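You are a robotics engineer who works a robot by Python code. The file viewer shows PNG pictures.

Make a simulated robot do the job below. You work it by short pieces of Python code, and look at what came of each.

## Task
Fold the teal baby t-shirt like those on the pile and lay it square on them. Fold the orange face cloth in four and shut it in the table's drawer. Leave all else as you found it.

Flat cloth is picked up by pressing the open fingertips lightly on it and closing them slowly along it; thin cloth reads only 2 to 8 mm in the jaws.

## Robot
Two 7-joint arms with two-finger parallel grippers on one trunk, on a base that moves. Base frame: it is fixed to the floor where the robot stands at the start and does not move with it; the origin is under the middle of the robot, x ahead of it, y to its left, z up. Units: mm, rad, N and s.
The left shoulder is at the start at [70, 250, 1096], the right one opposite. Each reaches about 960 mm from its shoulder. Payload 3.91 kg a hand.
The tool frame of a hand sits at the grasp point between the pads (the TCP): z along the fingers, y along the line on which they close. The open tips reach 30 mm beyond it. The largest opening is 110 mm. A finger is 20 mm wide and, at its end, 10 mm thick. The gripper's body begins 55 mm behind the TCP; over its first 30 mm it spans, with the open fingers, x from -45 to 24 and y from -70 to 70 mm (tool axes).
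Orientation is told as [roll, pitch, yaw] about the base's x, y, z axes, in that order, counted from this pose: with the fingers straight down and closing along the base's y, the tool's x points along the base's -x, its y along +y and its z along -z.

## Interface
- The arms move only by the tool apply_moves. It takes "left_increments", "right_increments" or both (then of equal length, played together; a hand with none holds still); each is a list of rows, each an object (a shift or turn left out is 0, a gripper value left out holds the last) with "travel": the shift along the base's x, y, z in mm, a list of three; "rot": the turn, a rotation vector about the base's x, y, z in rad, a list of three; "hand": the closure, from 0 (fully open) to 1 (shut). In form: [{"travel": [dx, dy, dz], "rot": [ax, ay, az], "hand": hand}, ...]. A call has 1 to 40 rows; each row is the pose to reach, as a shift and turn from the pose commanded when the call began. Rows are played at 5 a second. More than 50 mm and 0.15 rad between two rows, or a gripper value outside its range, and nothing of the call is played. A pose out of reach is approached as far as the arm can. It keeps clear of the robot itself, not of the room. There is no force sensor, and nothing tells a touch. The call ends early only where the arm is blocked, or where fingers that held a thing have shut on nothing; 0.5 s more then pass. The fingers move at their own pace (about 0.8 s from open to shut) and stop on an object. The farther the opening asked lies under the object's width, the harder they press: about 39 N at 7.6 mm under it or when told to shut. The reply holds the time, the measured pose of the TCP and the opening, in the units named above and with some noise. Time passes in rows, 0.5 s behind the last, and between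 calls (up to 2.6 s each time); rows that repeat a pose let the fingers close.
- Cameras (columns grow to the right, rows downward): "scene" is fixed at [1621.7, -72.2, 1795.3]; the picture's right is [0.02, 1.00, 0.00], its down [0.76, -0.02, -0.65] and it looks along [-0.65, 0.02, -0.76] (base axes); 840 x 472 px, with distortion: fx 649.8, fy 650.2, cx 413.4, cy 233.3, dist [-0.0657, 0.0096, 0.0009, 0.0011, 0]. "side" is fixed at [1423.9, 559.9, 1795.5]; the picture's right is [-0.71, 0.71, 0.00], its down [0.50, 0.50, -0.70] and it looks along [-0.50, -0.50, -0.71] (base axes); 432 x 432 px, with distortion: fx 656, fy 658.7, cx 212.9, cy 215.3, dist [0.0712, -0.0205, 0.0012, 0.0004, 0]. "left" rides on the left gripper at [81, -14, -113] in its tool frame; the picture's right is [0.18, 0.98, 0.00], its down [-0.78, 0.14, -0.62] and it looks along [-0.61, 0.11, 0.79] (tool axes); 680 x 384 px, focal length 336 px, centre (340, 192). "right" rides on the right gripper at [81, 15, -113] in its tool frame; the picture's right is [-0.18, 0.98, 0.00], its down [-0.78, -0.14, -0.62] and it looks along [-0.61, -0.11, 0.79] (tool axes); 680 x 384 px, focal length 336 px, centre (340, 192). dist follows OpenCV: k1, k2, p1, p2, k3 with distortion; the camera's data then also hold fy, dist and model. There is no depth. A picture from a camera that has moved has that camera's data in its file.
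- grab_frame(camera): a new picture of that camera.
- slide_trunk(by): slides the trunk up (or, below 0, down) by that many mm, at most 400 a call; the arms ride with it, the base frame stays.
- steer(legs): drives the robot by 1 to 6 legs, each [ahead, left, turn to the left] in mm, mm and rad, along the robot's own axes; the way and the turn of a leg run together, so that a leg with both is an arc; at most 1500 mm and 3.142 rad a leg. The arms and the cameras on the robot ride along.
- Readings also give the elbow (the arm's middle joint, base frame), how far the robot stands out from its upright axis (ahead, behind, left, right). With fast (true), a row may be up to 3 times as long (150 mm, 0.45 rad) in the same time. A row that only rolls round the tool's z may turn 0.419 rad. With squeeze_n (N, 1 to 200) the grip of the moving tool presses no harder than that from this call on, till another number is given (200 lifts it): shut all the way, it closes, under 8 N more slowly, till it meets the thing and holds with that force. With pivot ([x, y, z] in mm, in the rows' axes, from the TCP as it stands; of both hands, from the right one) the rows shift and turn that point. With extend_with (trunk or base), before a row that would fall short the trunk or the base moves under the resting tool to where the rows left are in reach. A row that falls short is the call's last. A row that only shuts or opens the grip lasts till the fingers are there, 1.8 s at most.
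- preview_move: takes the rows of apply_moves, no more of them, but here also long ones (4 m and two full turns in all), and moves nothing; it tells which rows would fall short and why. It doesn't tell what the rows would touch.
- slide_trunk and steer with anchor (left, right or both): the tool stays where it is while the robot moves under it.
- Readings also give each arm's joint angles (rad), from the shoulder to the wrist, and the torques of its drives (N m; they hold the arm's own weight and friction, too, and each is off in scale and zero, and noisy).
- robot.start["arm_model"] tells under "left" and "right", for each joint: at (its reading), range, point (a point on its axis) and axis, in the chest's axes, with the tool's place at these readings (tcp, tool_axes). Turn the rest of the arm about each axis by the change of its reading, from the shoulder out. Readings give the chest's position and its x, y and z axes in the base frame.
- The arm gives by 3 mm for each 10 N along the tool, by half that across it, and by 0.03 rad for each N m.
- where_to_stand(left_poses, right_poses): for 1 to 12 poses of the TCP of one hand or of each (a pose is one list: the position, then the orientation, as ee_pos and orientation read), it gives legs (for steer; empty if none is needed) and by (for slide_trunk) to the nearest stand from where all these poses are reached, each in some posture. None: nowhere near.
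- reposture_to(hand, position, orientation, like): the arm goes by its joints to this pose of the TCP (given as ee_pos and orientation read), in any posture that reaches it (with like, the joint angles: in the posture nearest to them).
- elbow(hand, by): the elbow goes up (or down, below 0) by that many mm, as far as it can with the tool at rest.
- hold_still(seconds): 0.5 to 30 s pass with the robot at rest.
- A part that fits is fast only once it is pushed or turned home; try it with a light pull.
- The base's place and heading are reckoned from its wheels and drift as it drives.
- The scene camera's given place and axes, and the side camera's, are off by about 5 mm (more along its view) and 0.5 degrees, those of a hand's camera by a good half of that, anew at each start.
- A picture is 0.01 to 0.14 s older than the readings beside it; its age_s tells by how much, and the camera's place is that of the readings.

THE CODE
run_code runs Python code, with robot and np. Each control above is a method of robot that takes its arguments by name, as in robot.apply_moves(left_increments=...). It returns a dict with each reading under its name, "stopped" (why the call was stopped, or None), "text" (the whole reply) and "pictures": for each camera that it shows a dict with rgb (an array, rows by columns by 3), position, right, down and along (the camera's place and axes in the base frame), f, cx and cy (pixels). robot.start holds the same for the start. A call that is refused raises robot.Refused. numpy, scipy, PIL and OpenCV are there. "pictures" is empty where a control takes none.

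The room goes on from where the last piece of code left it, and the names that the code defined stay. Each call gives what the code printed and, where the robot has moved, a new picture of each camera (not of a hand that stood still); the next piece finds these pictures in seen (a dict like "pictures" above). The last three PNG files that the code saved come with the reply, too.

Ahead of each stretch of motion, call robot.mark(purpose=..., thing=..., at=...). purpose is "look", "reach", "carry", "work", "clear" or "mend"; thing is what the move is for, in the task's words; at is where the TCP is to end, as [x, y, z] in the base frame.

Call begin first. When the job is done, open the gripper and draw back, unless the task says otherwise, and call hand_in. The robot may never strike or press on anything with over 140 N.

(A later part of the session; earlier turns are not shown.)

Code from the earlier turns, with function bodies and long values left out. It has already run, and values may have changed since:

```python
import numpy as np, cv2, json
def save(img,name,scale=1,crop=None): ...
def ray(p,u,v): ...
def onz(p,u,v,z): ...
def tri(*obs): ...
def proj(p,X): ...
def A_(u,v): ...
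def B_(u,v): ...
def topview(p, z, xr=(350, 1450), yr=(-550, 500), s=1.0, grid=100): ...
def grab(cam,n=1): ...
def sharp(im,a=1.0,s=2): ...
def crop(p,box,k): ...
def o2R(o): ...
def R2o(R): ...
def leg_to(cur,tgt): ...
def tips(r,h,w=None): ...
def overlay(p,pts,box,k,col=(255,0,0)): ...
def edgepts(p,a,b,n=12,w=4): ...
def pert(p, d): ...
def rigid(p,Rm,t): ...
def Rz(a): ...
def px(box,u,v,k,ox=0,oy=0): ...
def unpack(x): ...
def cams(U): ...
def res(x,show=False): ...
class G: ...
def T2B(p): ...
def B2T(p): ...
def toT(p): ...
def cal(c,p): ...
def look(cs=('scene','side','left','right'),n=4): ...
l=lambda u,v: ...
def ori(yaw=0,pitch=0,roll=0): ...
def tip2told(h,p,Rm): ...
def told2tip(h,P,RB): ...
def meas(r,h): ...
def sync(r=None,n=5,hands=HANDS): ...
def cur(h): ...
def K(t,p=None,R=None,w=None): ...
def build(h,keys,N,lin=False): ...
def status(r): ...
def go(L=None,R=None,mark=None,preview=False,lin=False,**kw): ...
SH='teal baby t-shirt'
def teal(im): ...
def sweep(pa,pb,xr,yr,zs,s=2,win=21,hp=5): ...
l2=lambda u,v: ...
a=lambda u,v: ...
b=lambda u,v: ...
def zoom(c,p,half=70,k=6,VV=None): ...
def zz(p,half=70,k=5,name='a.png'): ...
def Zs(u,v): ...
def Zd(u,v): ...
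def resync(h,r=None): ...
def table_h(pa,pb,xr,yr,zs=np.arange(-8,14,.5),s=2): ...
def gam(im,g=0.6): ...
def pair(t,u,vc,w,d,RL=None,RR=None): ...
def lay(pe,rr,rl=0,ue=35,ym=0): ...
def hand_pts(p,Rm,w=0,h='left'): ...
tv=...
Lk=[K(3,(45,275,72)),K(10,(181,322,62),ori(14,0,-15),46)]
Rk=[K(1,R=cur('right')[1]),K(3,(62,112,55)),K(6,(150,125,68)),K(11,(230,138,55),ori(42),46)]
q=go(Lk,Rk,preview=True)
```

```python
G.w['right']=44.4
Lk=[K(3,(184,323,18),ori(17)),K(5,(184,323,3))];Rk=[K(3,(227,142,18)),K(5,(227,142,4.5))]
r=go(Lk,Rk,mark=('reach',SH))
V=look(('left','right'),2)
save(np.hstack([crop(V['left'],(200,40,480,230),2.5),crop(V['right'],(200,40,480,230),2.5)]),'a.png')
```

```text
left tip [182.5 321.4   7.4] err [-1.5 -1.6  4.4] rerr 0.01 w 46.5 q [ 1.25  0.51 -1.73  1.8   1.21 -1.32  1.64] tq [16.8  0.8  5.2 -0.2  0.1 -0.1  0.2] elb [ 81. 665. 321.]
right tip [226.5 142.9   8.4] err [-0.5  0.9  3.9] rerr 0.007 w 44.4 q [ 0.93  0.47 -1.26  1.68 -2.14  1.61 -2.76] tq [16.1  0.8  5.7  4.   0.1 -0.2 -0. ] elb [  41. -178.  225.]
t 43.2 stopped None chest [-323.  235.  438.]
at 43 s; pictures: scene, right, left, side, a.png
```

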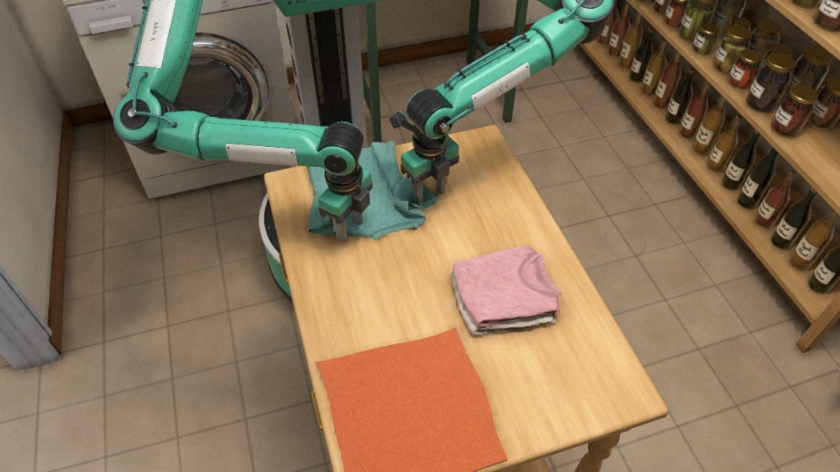

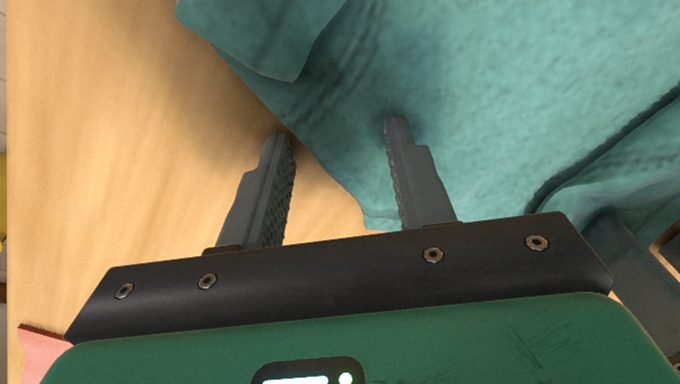

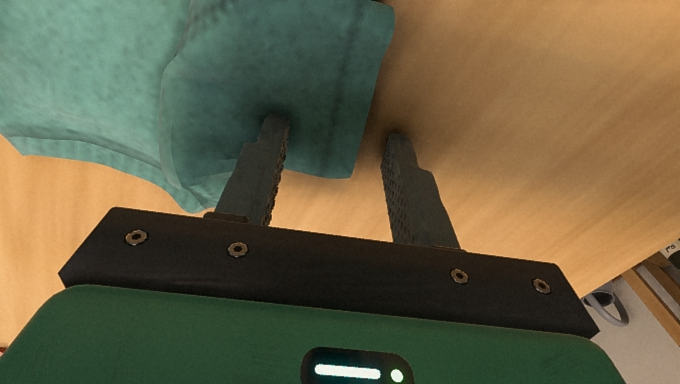

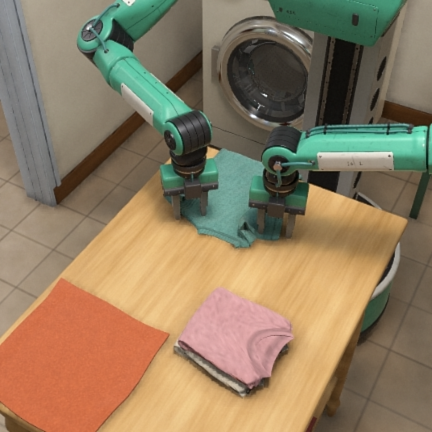

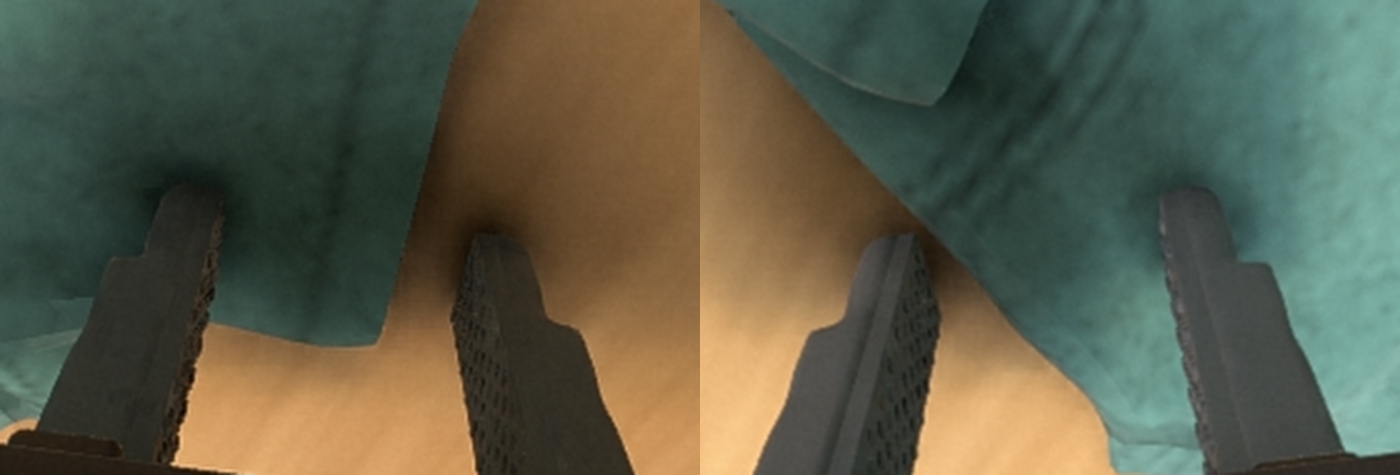

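```python
def closek(p,w0,n=4): return [K(1,p,w=w0-6),K(n,p,w=12),K(n+1,p,w=0),K(n+2,p)]
r=go(closek((184,323,3.5),46),closek((227,142,4.5),44),mark=('reach',SH))
if min(r['left_width'],r['right_width'])>1.5:
    Lk=[K(2,(183,330,35)),K(7,(182,404,38),ori(22)),K(14,(280,406,24))];Rk=[K(2,(227,142,20)),K(7,(232,142,24)),K(14,(330,142,20))]
    r=go(Lk,Rk,mark=('work',SH))
V=look();tv(xr=(-60,400));zz((200,230,10),110,3.3,'b.png')
```

```text
left tip [183.  322.    6.3] err [-1.  -1.   2.8] rerr 0.006 w 3.9 q [ 1.24  0.51 -1.73  1.79  1.21 -1.33  1.64] tq [20.1  2.1  6.4  0.5  0.   0.   0. ] elb [ 81. 665. 320.]
right tip [226.6 143.9   8.3] err [-0.4  1.9  3.8] rerr 0.01 w 3.9 q [ 0.93  0.47 -1.26  1.68 -2.13  1.61 -2.77] tq [17.   2.8  5.9  3.1 -0.3  0.1 -0. ] elb [  42. -178.  225.]
t 49.8 stopped None chest [-323.  235.  438.]
left tip [278.7 405.3  23.5] err [-1.3 -0.7 -0.5] rerr 0.005 w 3.9 q [ 1.3   0.6  -1.68  1.58  1.33 -1.31  1.4 ] tq [24.8  2.   8.3  0.8 -0.2 -0.2  0.2] elb [ 70. 696. 343.]
right tip [330.  143.2  19.8] err [-0.   1.2 -0.2] rerr 0.006 w 3.9 q [ 1.04  0.35 -1.23  1.32 -2.09  1.57 -2.98] tq [24.9  1.3  8.1  5.1 -0.3  0.1 -0. ] elb [  78. -131.  250.]
t 53.1 stopped None chest [-321.  235.  438.]
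at 53 s; pictures: scene, right, left, side, a.png, b.png
```

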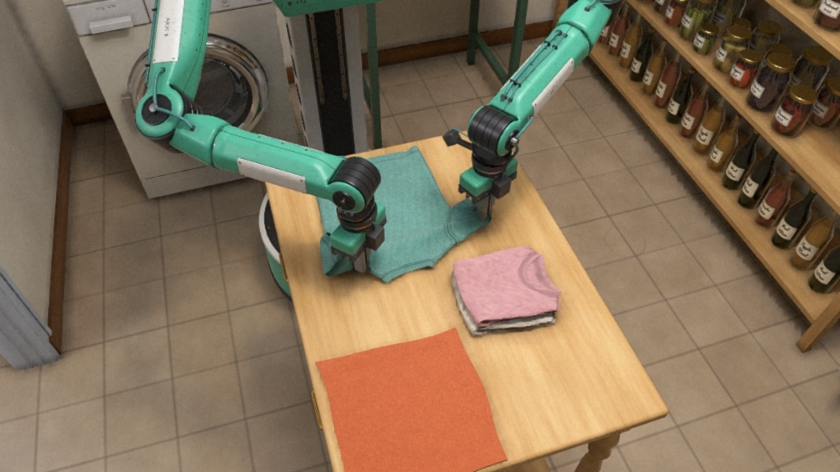

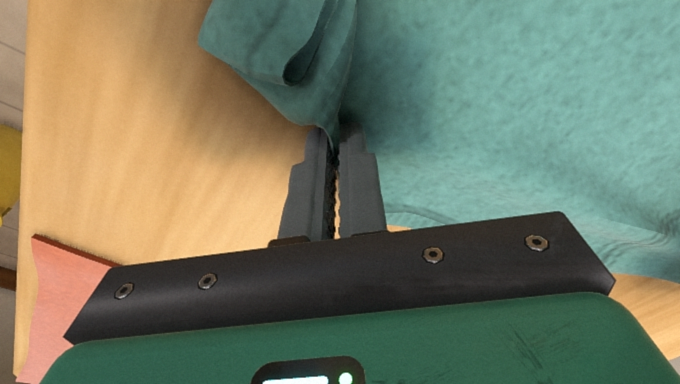

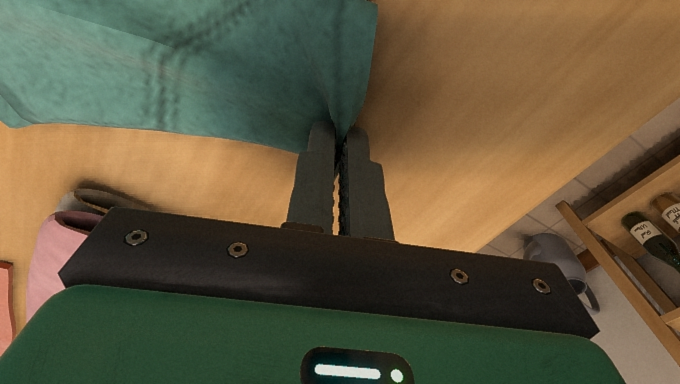

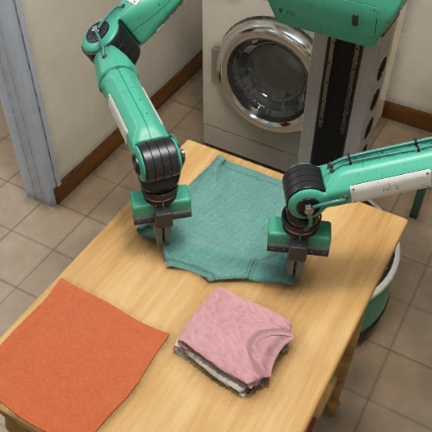

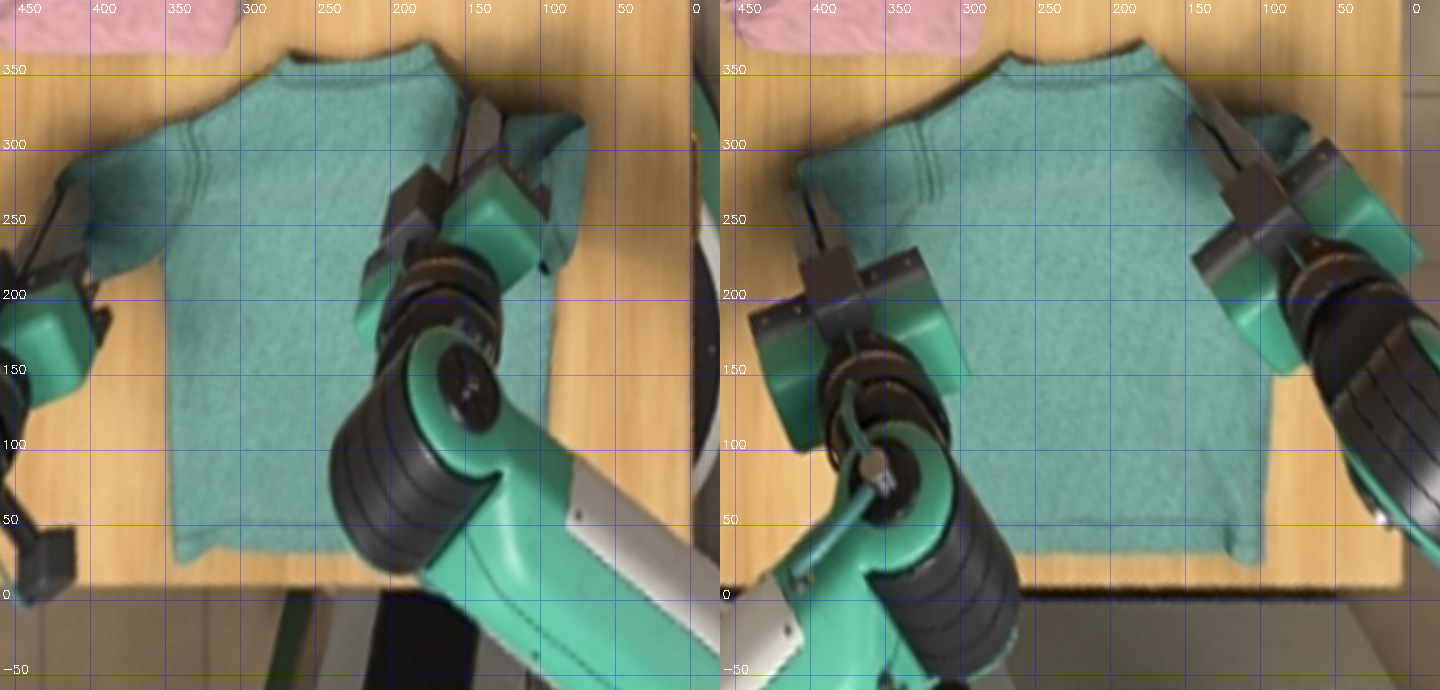

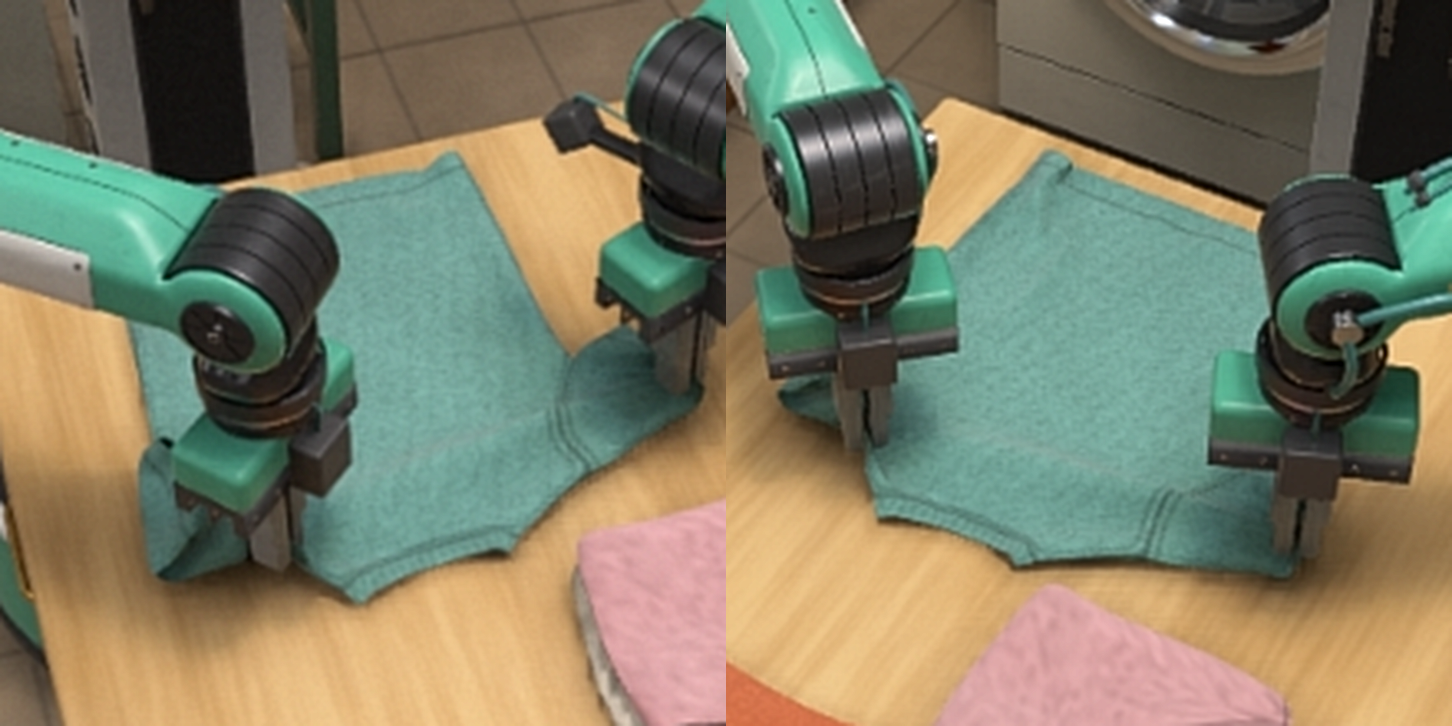

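```python
Rk=[K(1,(330,142,11),ori(42),0),K(2,(330,142,11),ori(42),32),K(4,(322,146,50),ori(38)),K(9,(170,250,85)),K(14,(50,342,45),ori(0),32)]
q=go(None,Rk,preview=True)
if 'every row' in q['text']:
    r=go(None,Rk,mark=('reach',SH))
V=look();tv(xr=(-20,420),z=7);save(topview(V['right'],7,(0,200),(230,430),4,50),'b.png')
```

```text
{'right': array([46.344,  0.066])}
every row is in reach
left tip [278.5 406.4  23.4] err [-1.5  0.4 -0.6] rerr 0.006 w 3.9 q [ 1.3   0.6  -1.68  1.58  1.33 -1.31  1.4 ] tq [24.8  2.   8.8  0.1  0.  -0.1  0.3] elb [ 70. 695. 344.]
right tip [ 49.7 342.6  45.3] err [-0.3  0.6  0.3] rerr 0.007 w 32.0 q [ 0.97  0.06 -1.49  1.84 -2.15  1.75 -1.44] tq [18.1 -4.3  8.   5.9  0.   0.  -0.1] elb [ 76. -19. 213.]
t 57.2 stopped None chest [-322.  236.  438.]
at 57 s; pictures: scene, right, side, a.png, b.png
```

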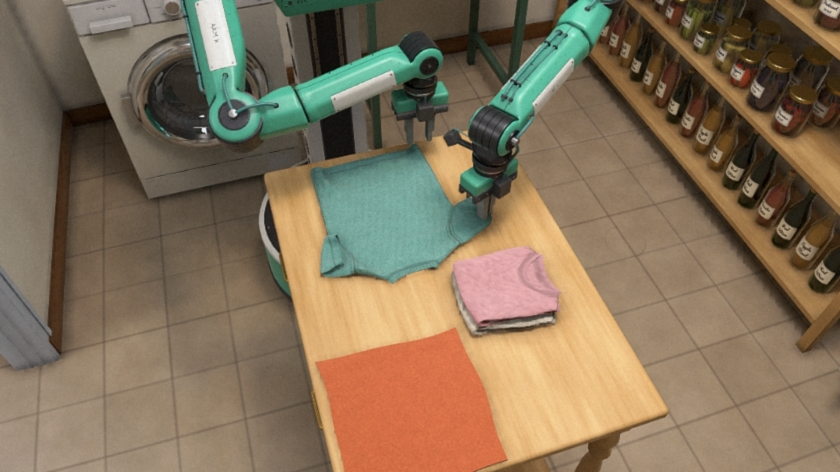

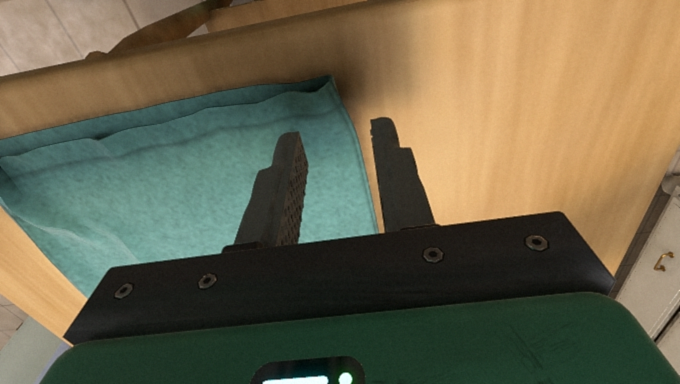

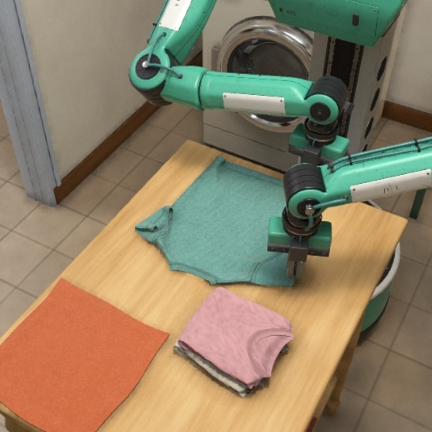

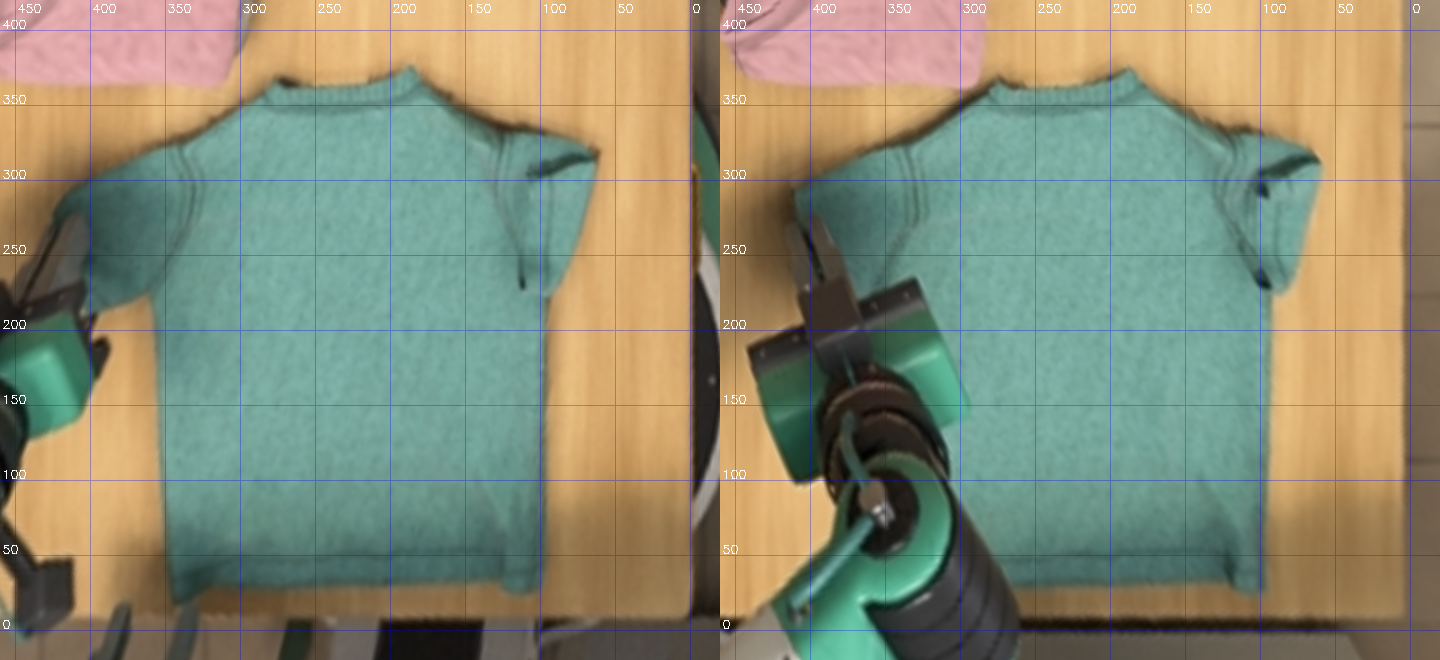

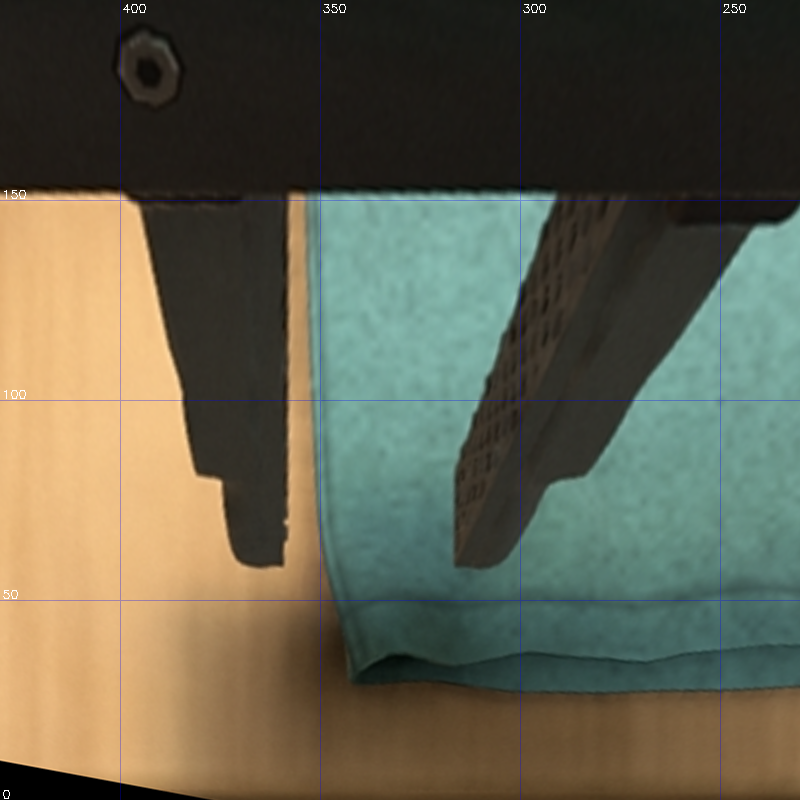

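```python
def pinch(p_in,out_dir,w0,z,t0=3,n=4):
    """keys: land with the inner pad at p_in (u,v), then close with that pad at rest"""
    o=np.array(out_dir,float);o/=np.linalg.norm(o);c=lambda w:(*(np.array(p_in)+o*w/2),z)
    ks=[K(t0,c(w0),w=w0)]
    for i,w in enumerate(np.linspace(w0,12,n)[1:]): ks.append(K(t0+1+i,c(w),w=float(w)))
    ks+=[K(t0+n,c(4),w=0),K(t0+n+1,c(4))];return ks
r=go(None,pinch((49,327),(0,1),32,4,4),mark=('reach',SH))
V=look(('right','scene'),2)
save(np.hstack([crop(V['right'],(200,40,480,230),3),crop(V['scene'],(380,120,456,177),10)]),'a.png')
```

```text
left tip [278.2 406.6  23.4] err [-1.8  0.6 -0.6] rerr 0.006 w 3.9 q [ 1.3   0.6  -1.68  1.57  1.33 -1.31  1.4 ] tq [24.8  1.7  8.8  1.   0.  -0.   0.2] elb [ 70. 695. 343.]
right tip [ 48.9 331.4   7.6] err [-0.1  2.4  3.6] rerr 0.003 w 2.5 q [ 0.94  0.1  -1.54  1.82 -2.2   1.68 -1.46] tq [14.4 -0.6  4.9  4.   0.   0.4 -0.1] elb [ 67. -35. 203.]
t 59.1 stopped None chest [-322.  236.  439.]
at 59 s; pictures: scene, right, side, a.png
```

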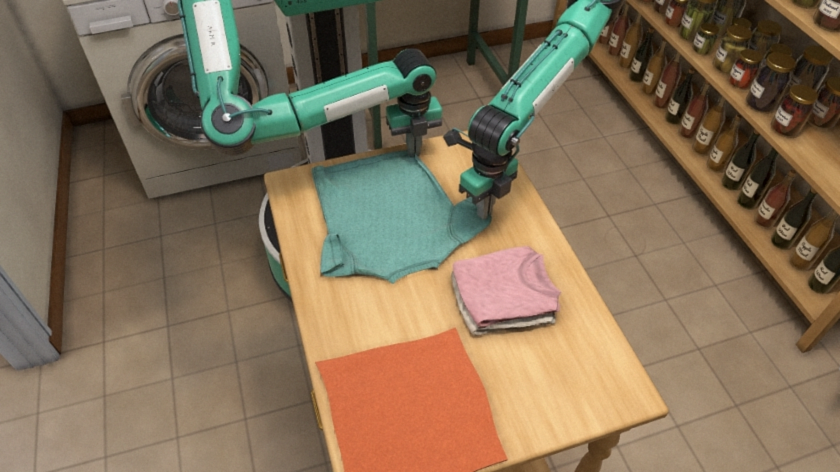

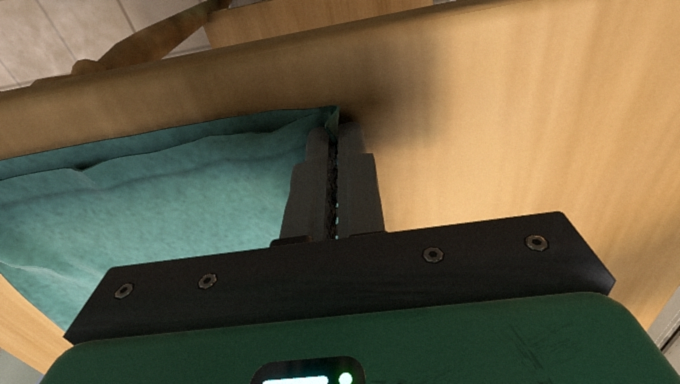

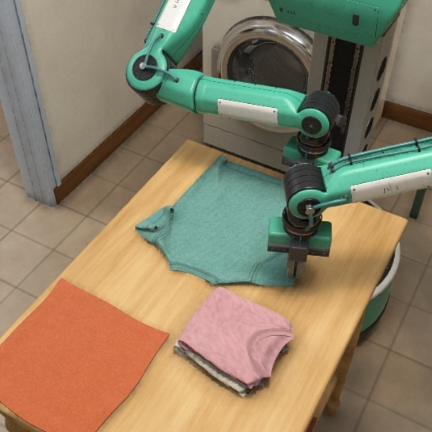

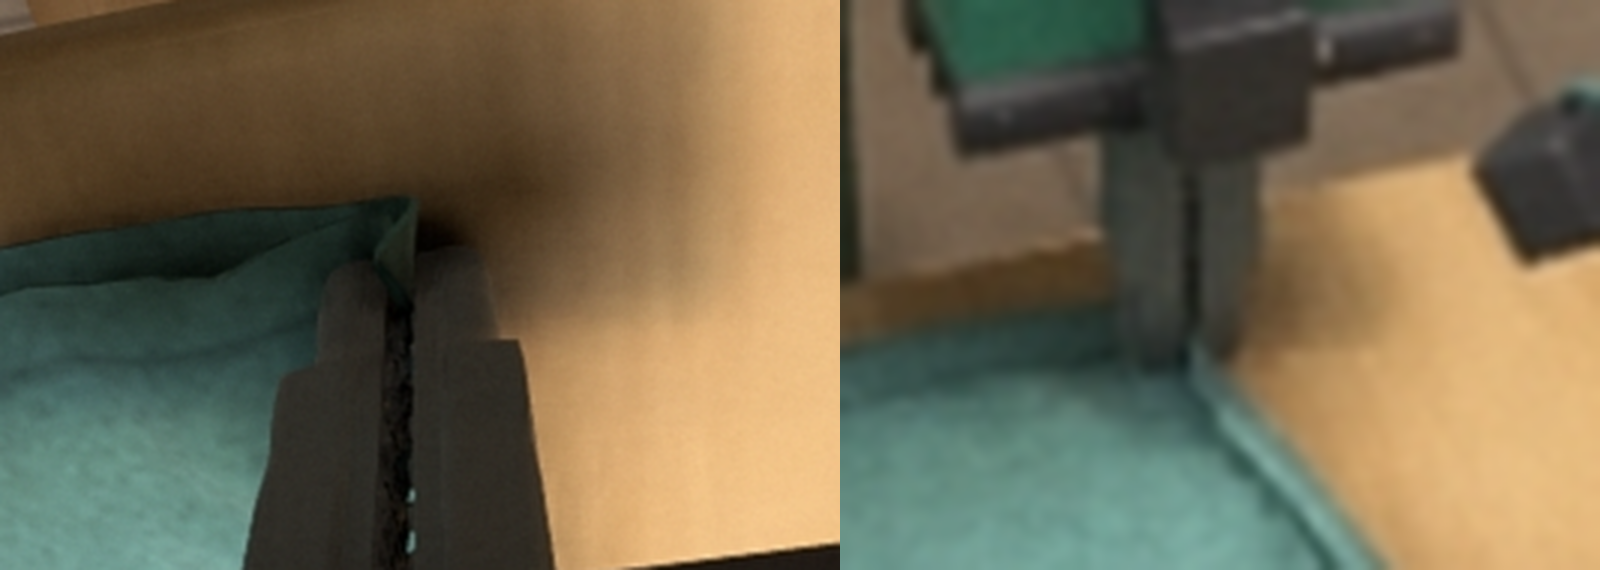

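```python
Lk=[K(3,(281,378,70)),K(6,(282,308,97),ori(0,-12,8)),K(9,(283,236,68)),K(12,(284,200,25),ori(-20,0,22))]
Rk=[K(3,(49,323,24)),K(6,(49,299,36)),K(9,(49,276,31)),K(12,(49,265,22),ori(0,0,40))]
q=go(Lk,Rk,preview=True)
if 'every row' in q['text']:
    r=go(Lk,Rk,mark=('work',SH))
    V=look();tv(xr=(-20,420),z=12);zz((200,230,10),100,3.6,'b.png')
```

```text
{'left': array([29.352,  0.082]), 'right': array([11.584,  0.058])}
every row is in reach
left tip [282.2 198.6  24.2] err [-1.8 -1.4 -0.8] rerr 0.002 w 3.9 q [ 1.34 -0.08 -1.82  1.07  1.33 -1.62  0.86] tq [27.1 -1.4  7.5 -0.6 -0.1 -0.5  0.2] elb [128. 434. 343.]
right tip [ 48.8 265.1  22.4] err [-0.2  0.1  0.4] rerr 0.002 w 2.5 q [ 0.7   0.63 -1.36  2.12 -2.19  0.94 -1.79] tq [13.3  2.5  6.5  7.1  0.1 -0.7 -0. ] elb [ -37. -234.  185.]
t 62.9 stopped None chest [-322.  234.  438.]
at 63 s; pictures: scene, right, left, side, a.png, b.png
```

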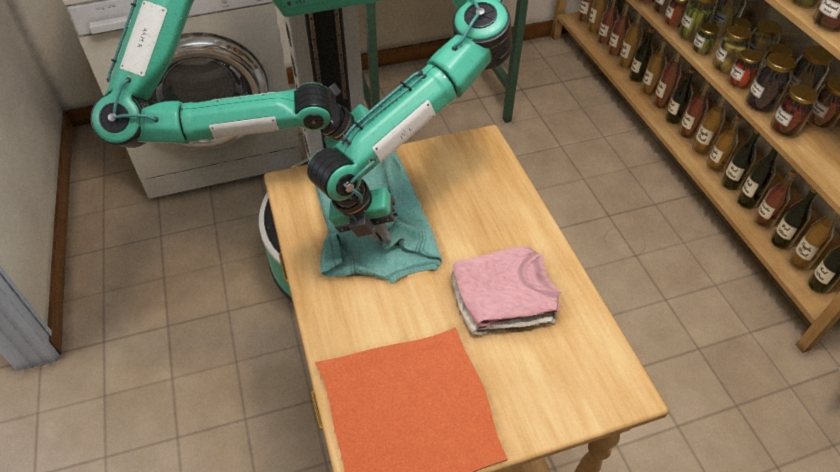

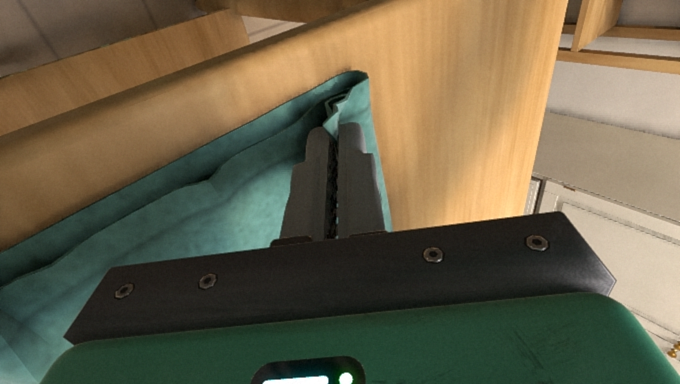

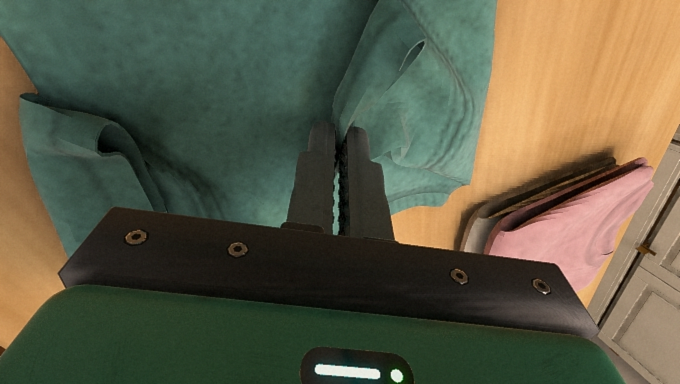

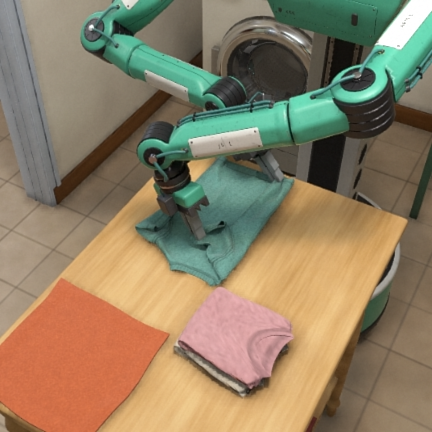

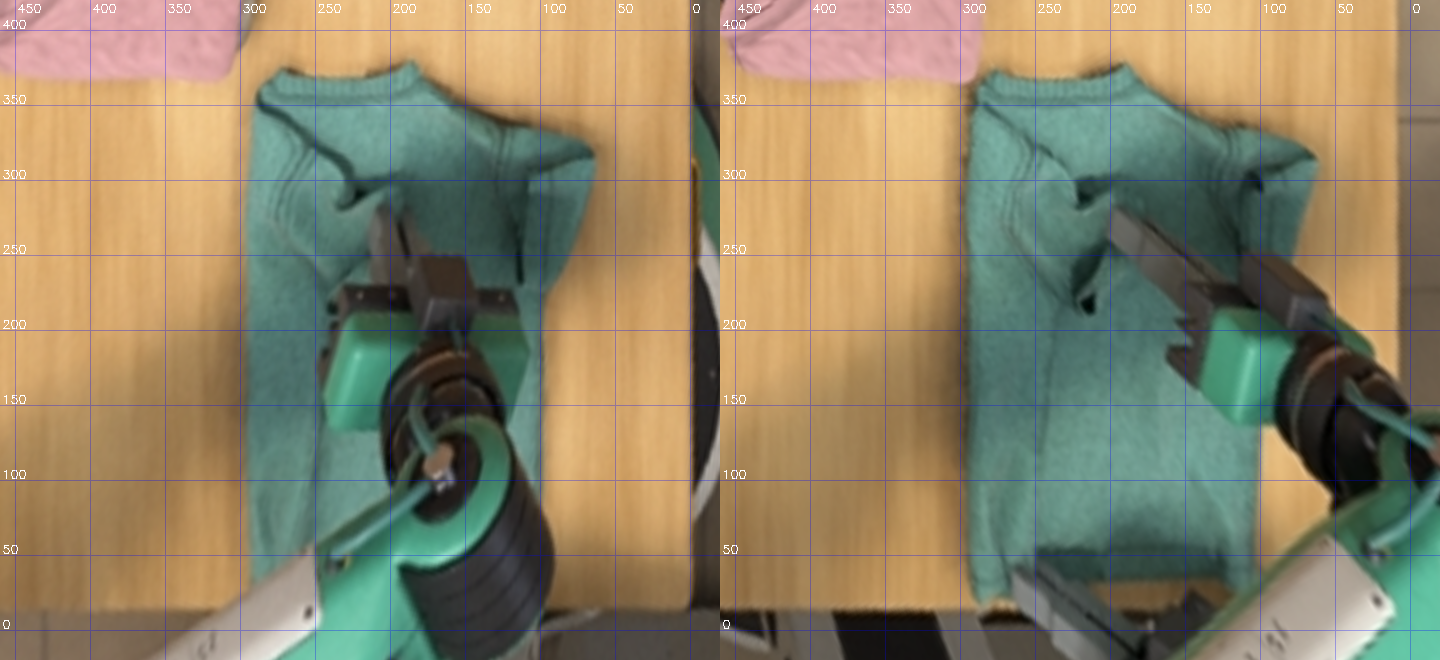

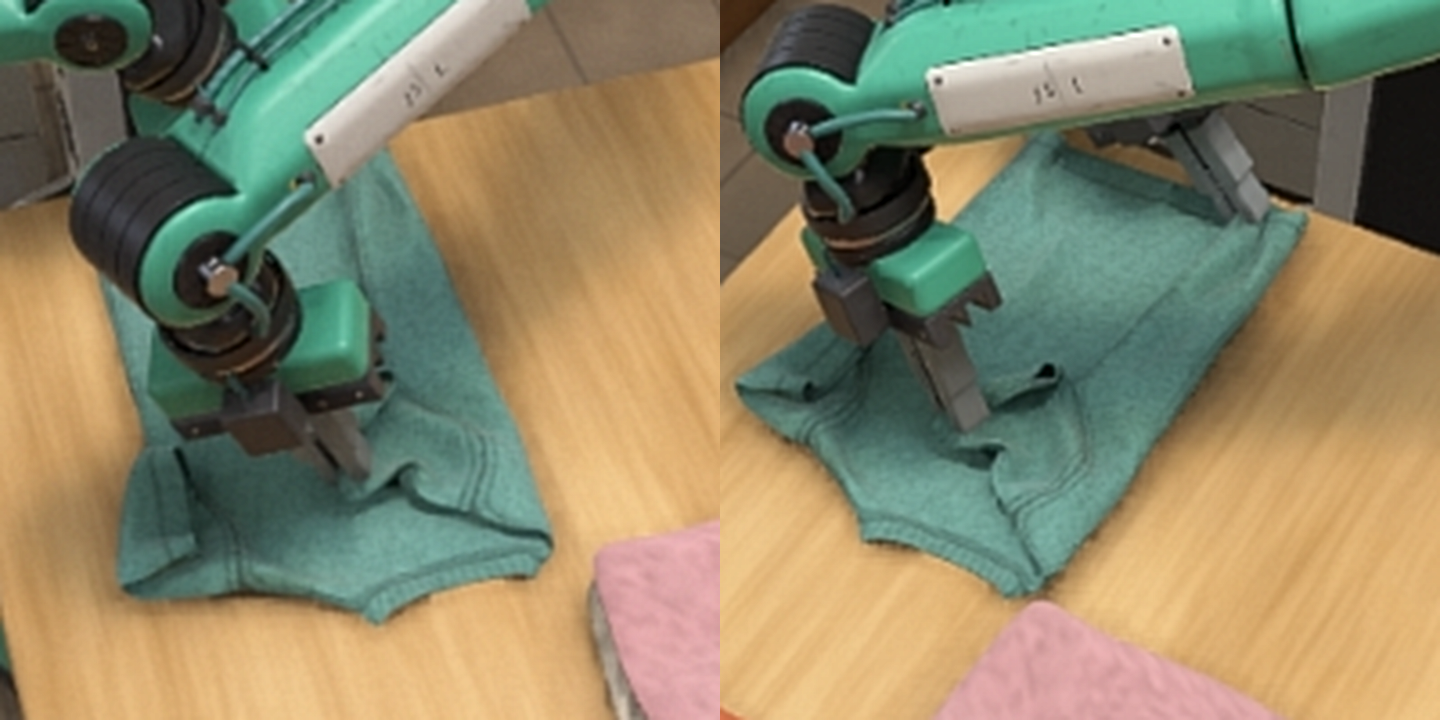

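```python
Lk=[K(1,(284,193,22),w=0),K(2,(284,190,22),ori(-20,0,22),26),K(5,(285,168,58)),K(9,(290,98,72),ori(0),40)]
Rk=[K(1,(49,263,20),w=0),K(2,(49,263,20),ori(0,0,40),20),K(5,(49,228,52),ori(0,0,32)),K(10,(49,104,45),ori(0),32)]
q=go(Lk,Rk,preview=True)
if 'every row' in q['text']:
    r=go(Lk,Rk,mark=('reach',SH))
    V=look();tv(xr=(-20,420),z=12);zz((200,200,10),100,3.6,'b.png');save(sharp(crop(V['left'],(160,0,560,240),3.5),.5,3),'c.png')
```

```text
{'left': array([22.35 ,  0.074]), 'right': array([29.809,  0.112])}
every row is in reach
left tip [288.9  98.   71.2] err [-1.1  0.  -0.8] rerr 0.007 w 40.0 q [ 1.35 -0.1  -1.64  1.07  1.39 -1.43  1.18] tq [27.1 -1.2  8.1 -0.2 -0.  -0.1  0.2] elb [129. 428. 349.]
right tip [ 48.7 104.8  44.9] err [-0.3  0.8 -0.1] rerr 0.006 w 30.6 q [ 0.96  0.71 -1.47  2.26 -2.13  1.63 -1.62] tq [14.8  3.4  7.4  5.4 -0.  -0.  -0. ] elb [   5. -259.  257.]
t 66.2 stopped None chest [-322.  233.  437.]
at 66 s; pictures: scene, right, left, side, a.png, b.png, c.png
```

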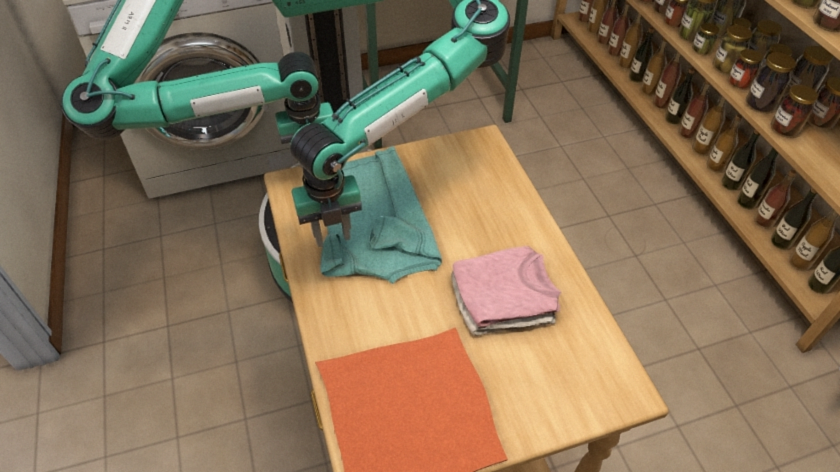

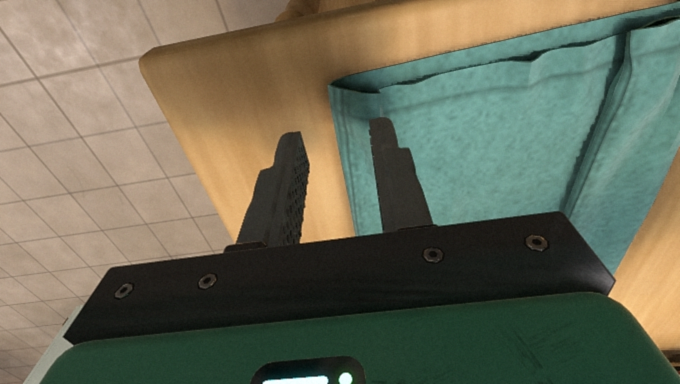

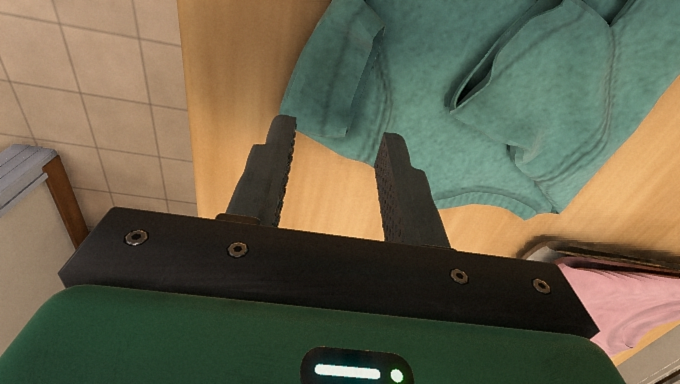

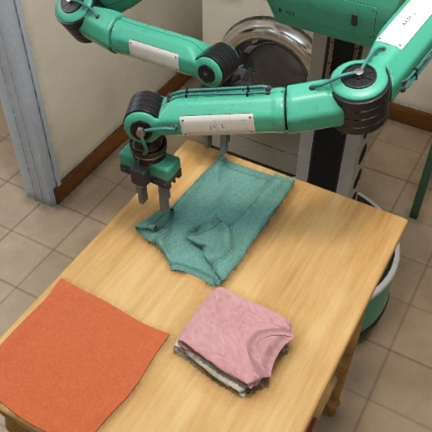

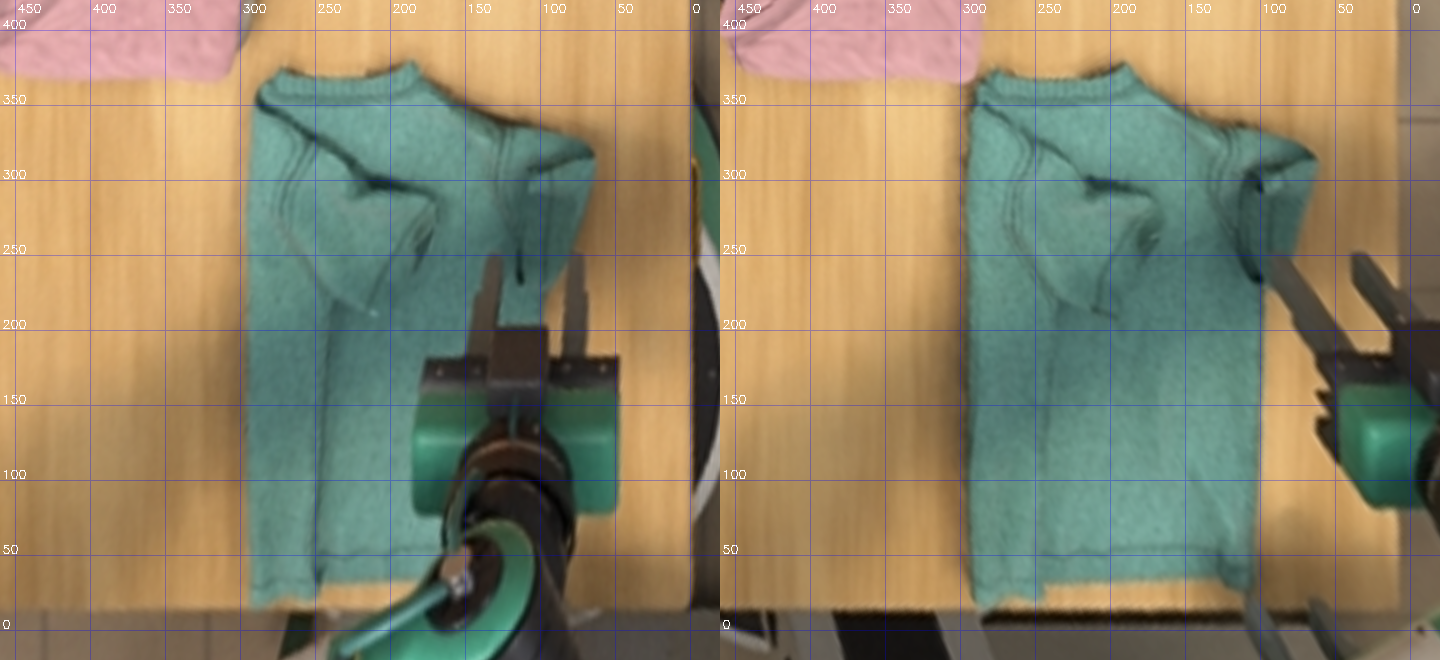

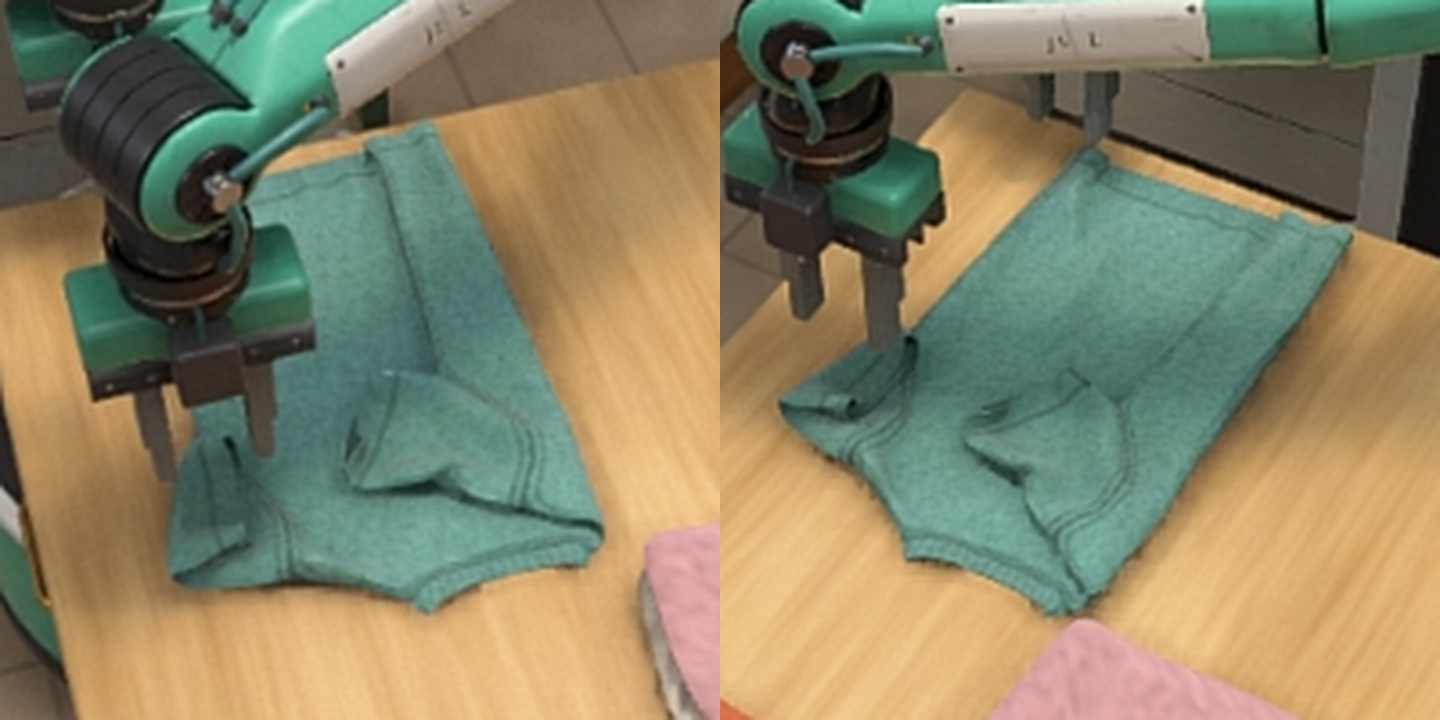

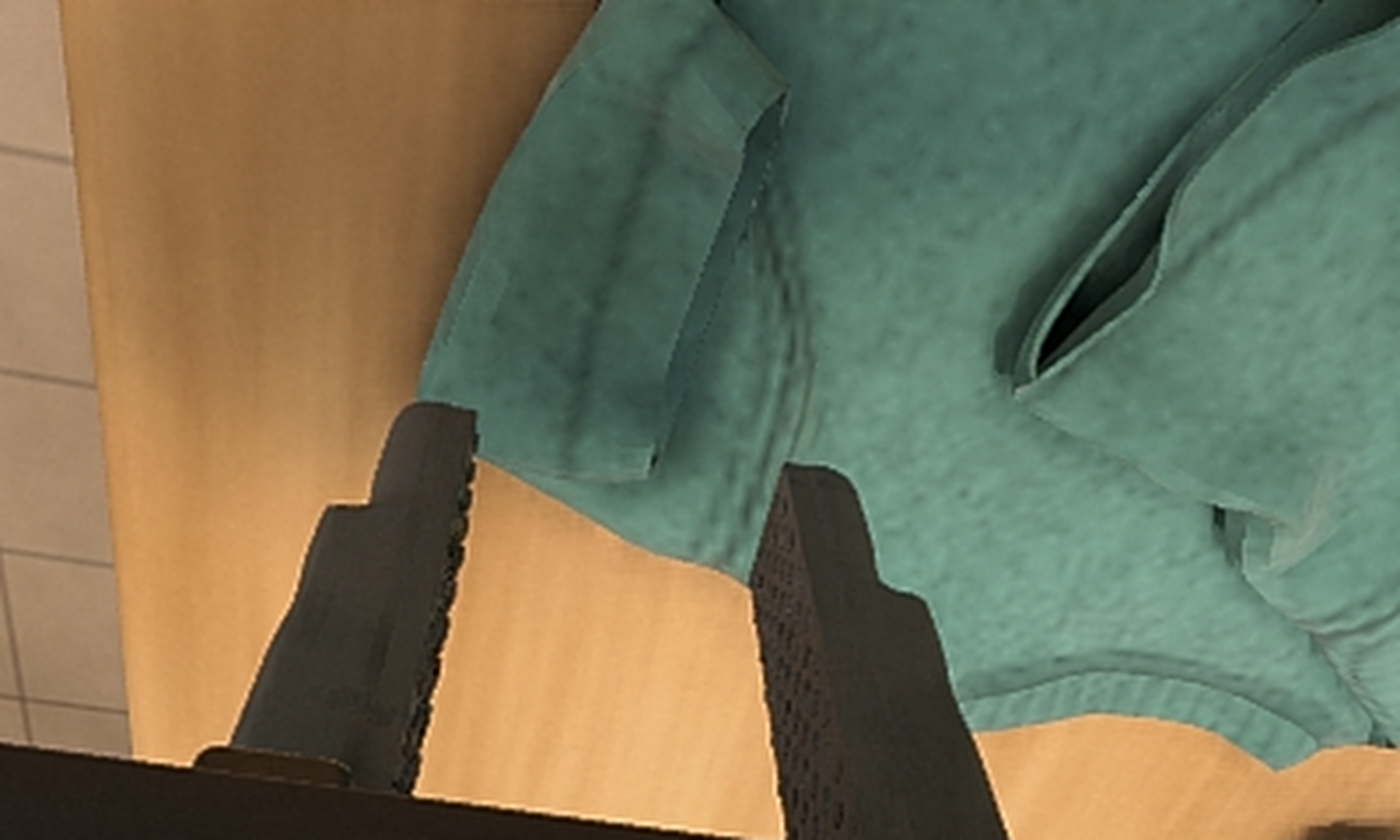

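```python
V4=V
lc=lambda u,v:(V['left'],*px((160,0),u,v,3.5))
print('cuff top',tri(lc(650,478),Zs(246,545),Zd(850,415)),tri(lc(655,445),Zs(243,523),Zd(850,402)))
print('cuff ua',tri(lc(787,92),Zs(231,437),Zd(915,338)))
print('fold top',tri(Zs(172,579),Zd(779,404)))
print('lcuff',tri(lc(1015,396),Zs(352,484),Zd(966,445)))
print('neckR',tri(Zs(428,612),Zd(905,556)),'neckL',tri(lc(1277,768),Zs(586,563),Zd(1050,612)))
ims=[topview(V['left'],12,(200,380),(30,300),3,50),topview(V['right'],7,(0,180),(50,320),3,50)]
save(np.hstack(ims),'a.png')
```

```text
cuff top (array([311.4, 107.5,  19.5]), [1.1, 2.6, 2.6]) (array([303.5, 106.6,  24.8]), [0.5, 0.6, 1.0])
cuff ua (array([243.9, 113.7,  27.1]), [1.3, 0.6, 1.3])
fold top (array([316.1,  63.7,  10.9]), [0.6, 0.6])
lcuff (array([287.2, 172.1,  11.7]), [0.9, 3.1, 2.8])
neckR (array([375. , 186.8,   8.1]), [0.8, 0.8]) neckL (array([369.5, 274.5,   7.5]), [1.4, 1.1, 1.1])
at 66 s; pictures: a.png
```

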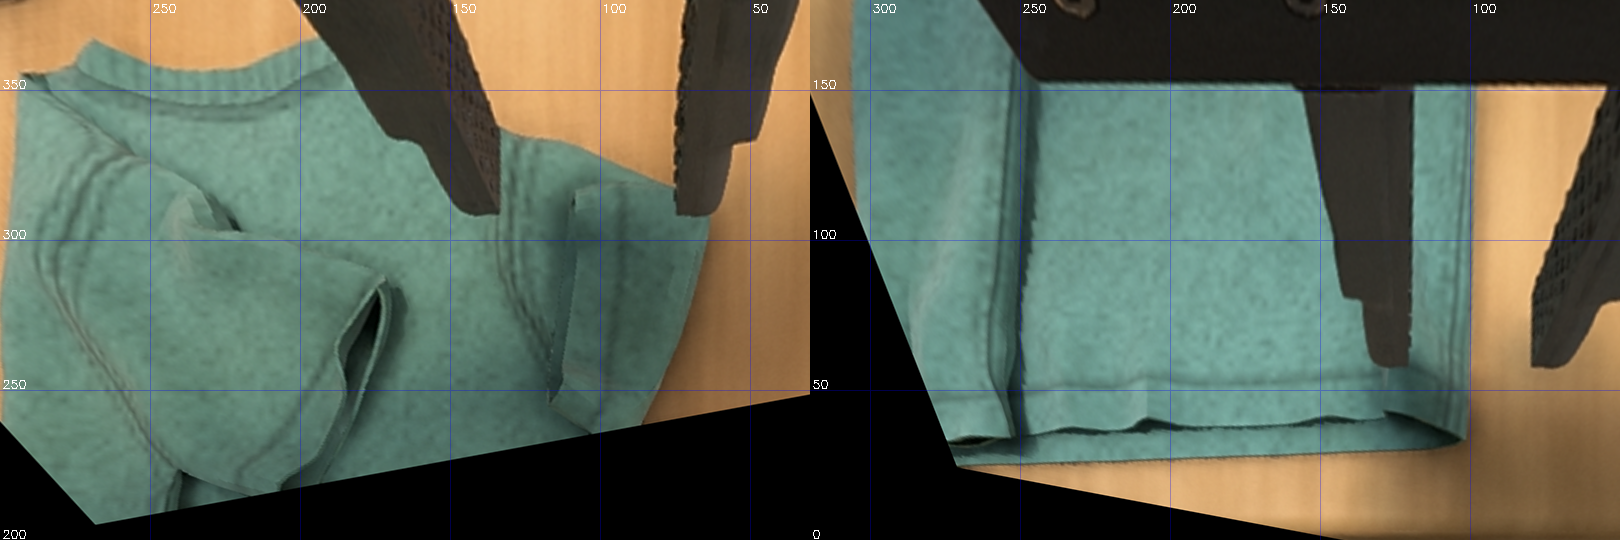

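```python
Lk=[K(4,(298,100,13),w=36),K(7,(298,100,13),w=12),K(8,w=0),K(9,(298,100,13))]
G.w['right']=30.6
Rk=pinch((49,121),(0,-1),30.6,4,4)
r=go(Lk,Rk,mark=('reach',SH))
V=look(('left','right','scene','side'),2)
save(np.hstack([crop(V['left'],(200,20,480,230),2.6),crop(V['right'],(200,20,480,230),2.6)]),'a.png');zz((298,100,15),40,8,'b.png')
```

```text
left tip [296.9  99.6  12.5] err [-1.1 -0.4 -0.5] rerr 0.002 w 2.8 q [ 1.26 -0.13 -1.66  0.95  1.34 -1.35  1.11] tq [26.8 -1.6  6.7  0.8  0.1  0.   0.2] elb [117. 414. 316.]
right tip [ 48.6 118.7   7.5] err [-0.4 -0.3  3.5] rerr 0.006 w 2.8 q [ 0.91  0.66 -1.51  2.19 -2.2   1.58 -1.63] tq [12.2  2.3  4.3  4.1 -0.2 -0.5  0. ] elb [   4. -245.  238.]
t 68.1 stopped None chest [-323.  233.  437.]
at 68 s; pictures: scene, right, left, side, a.png, b.png
```

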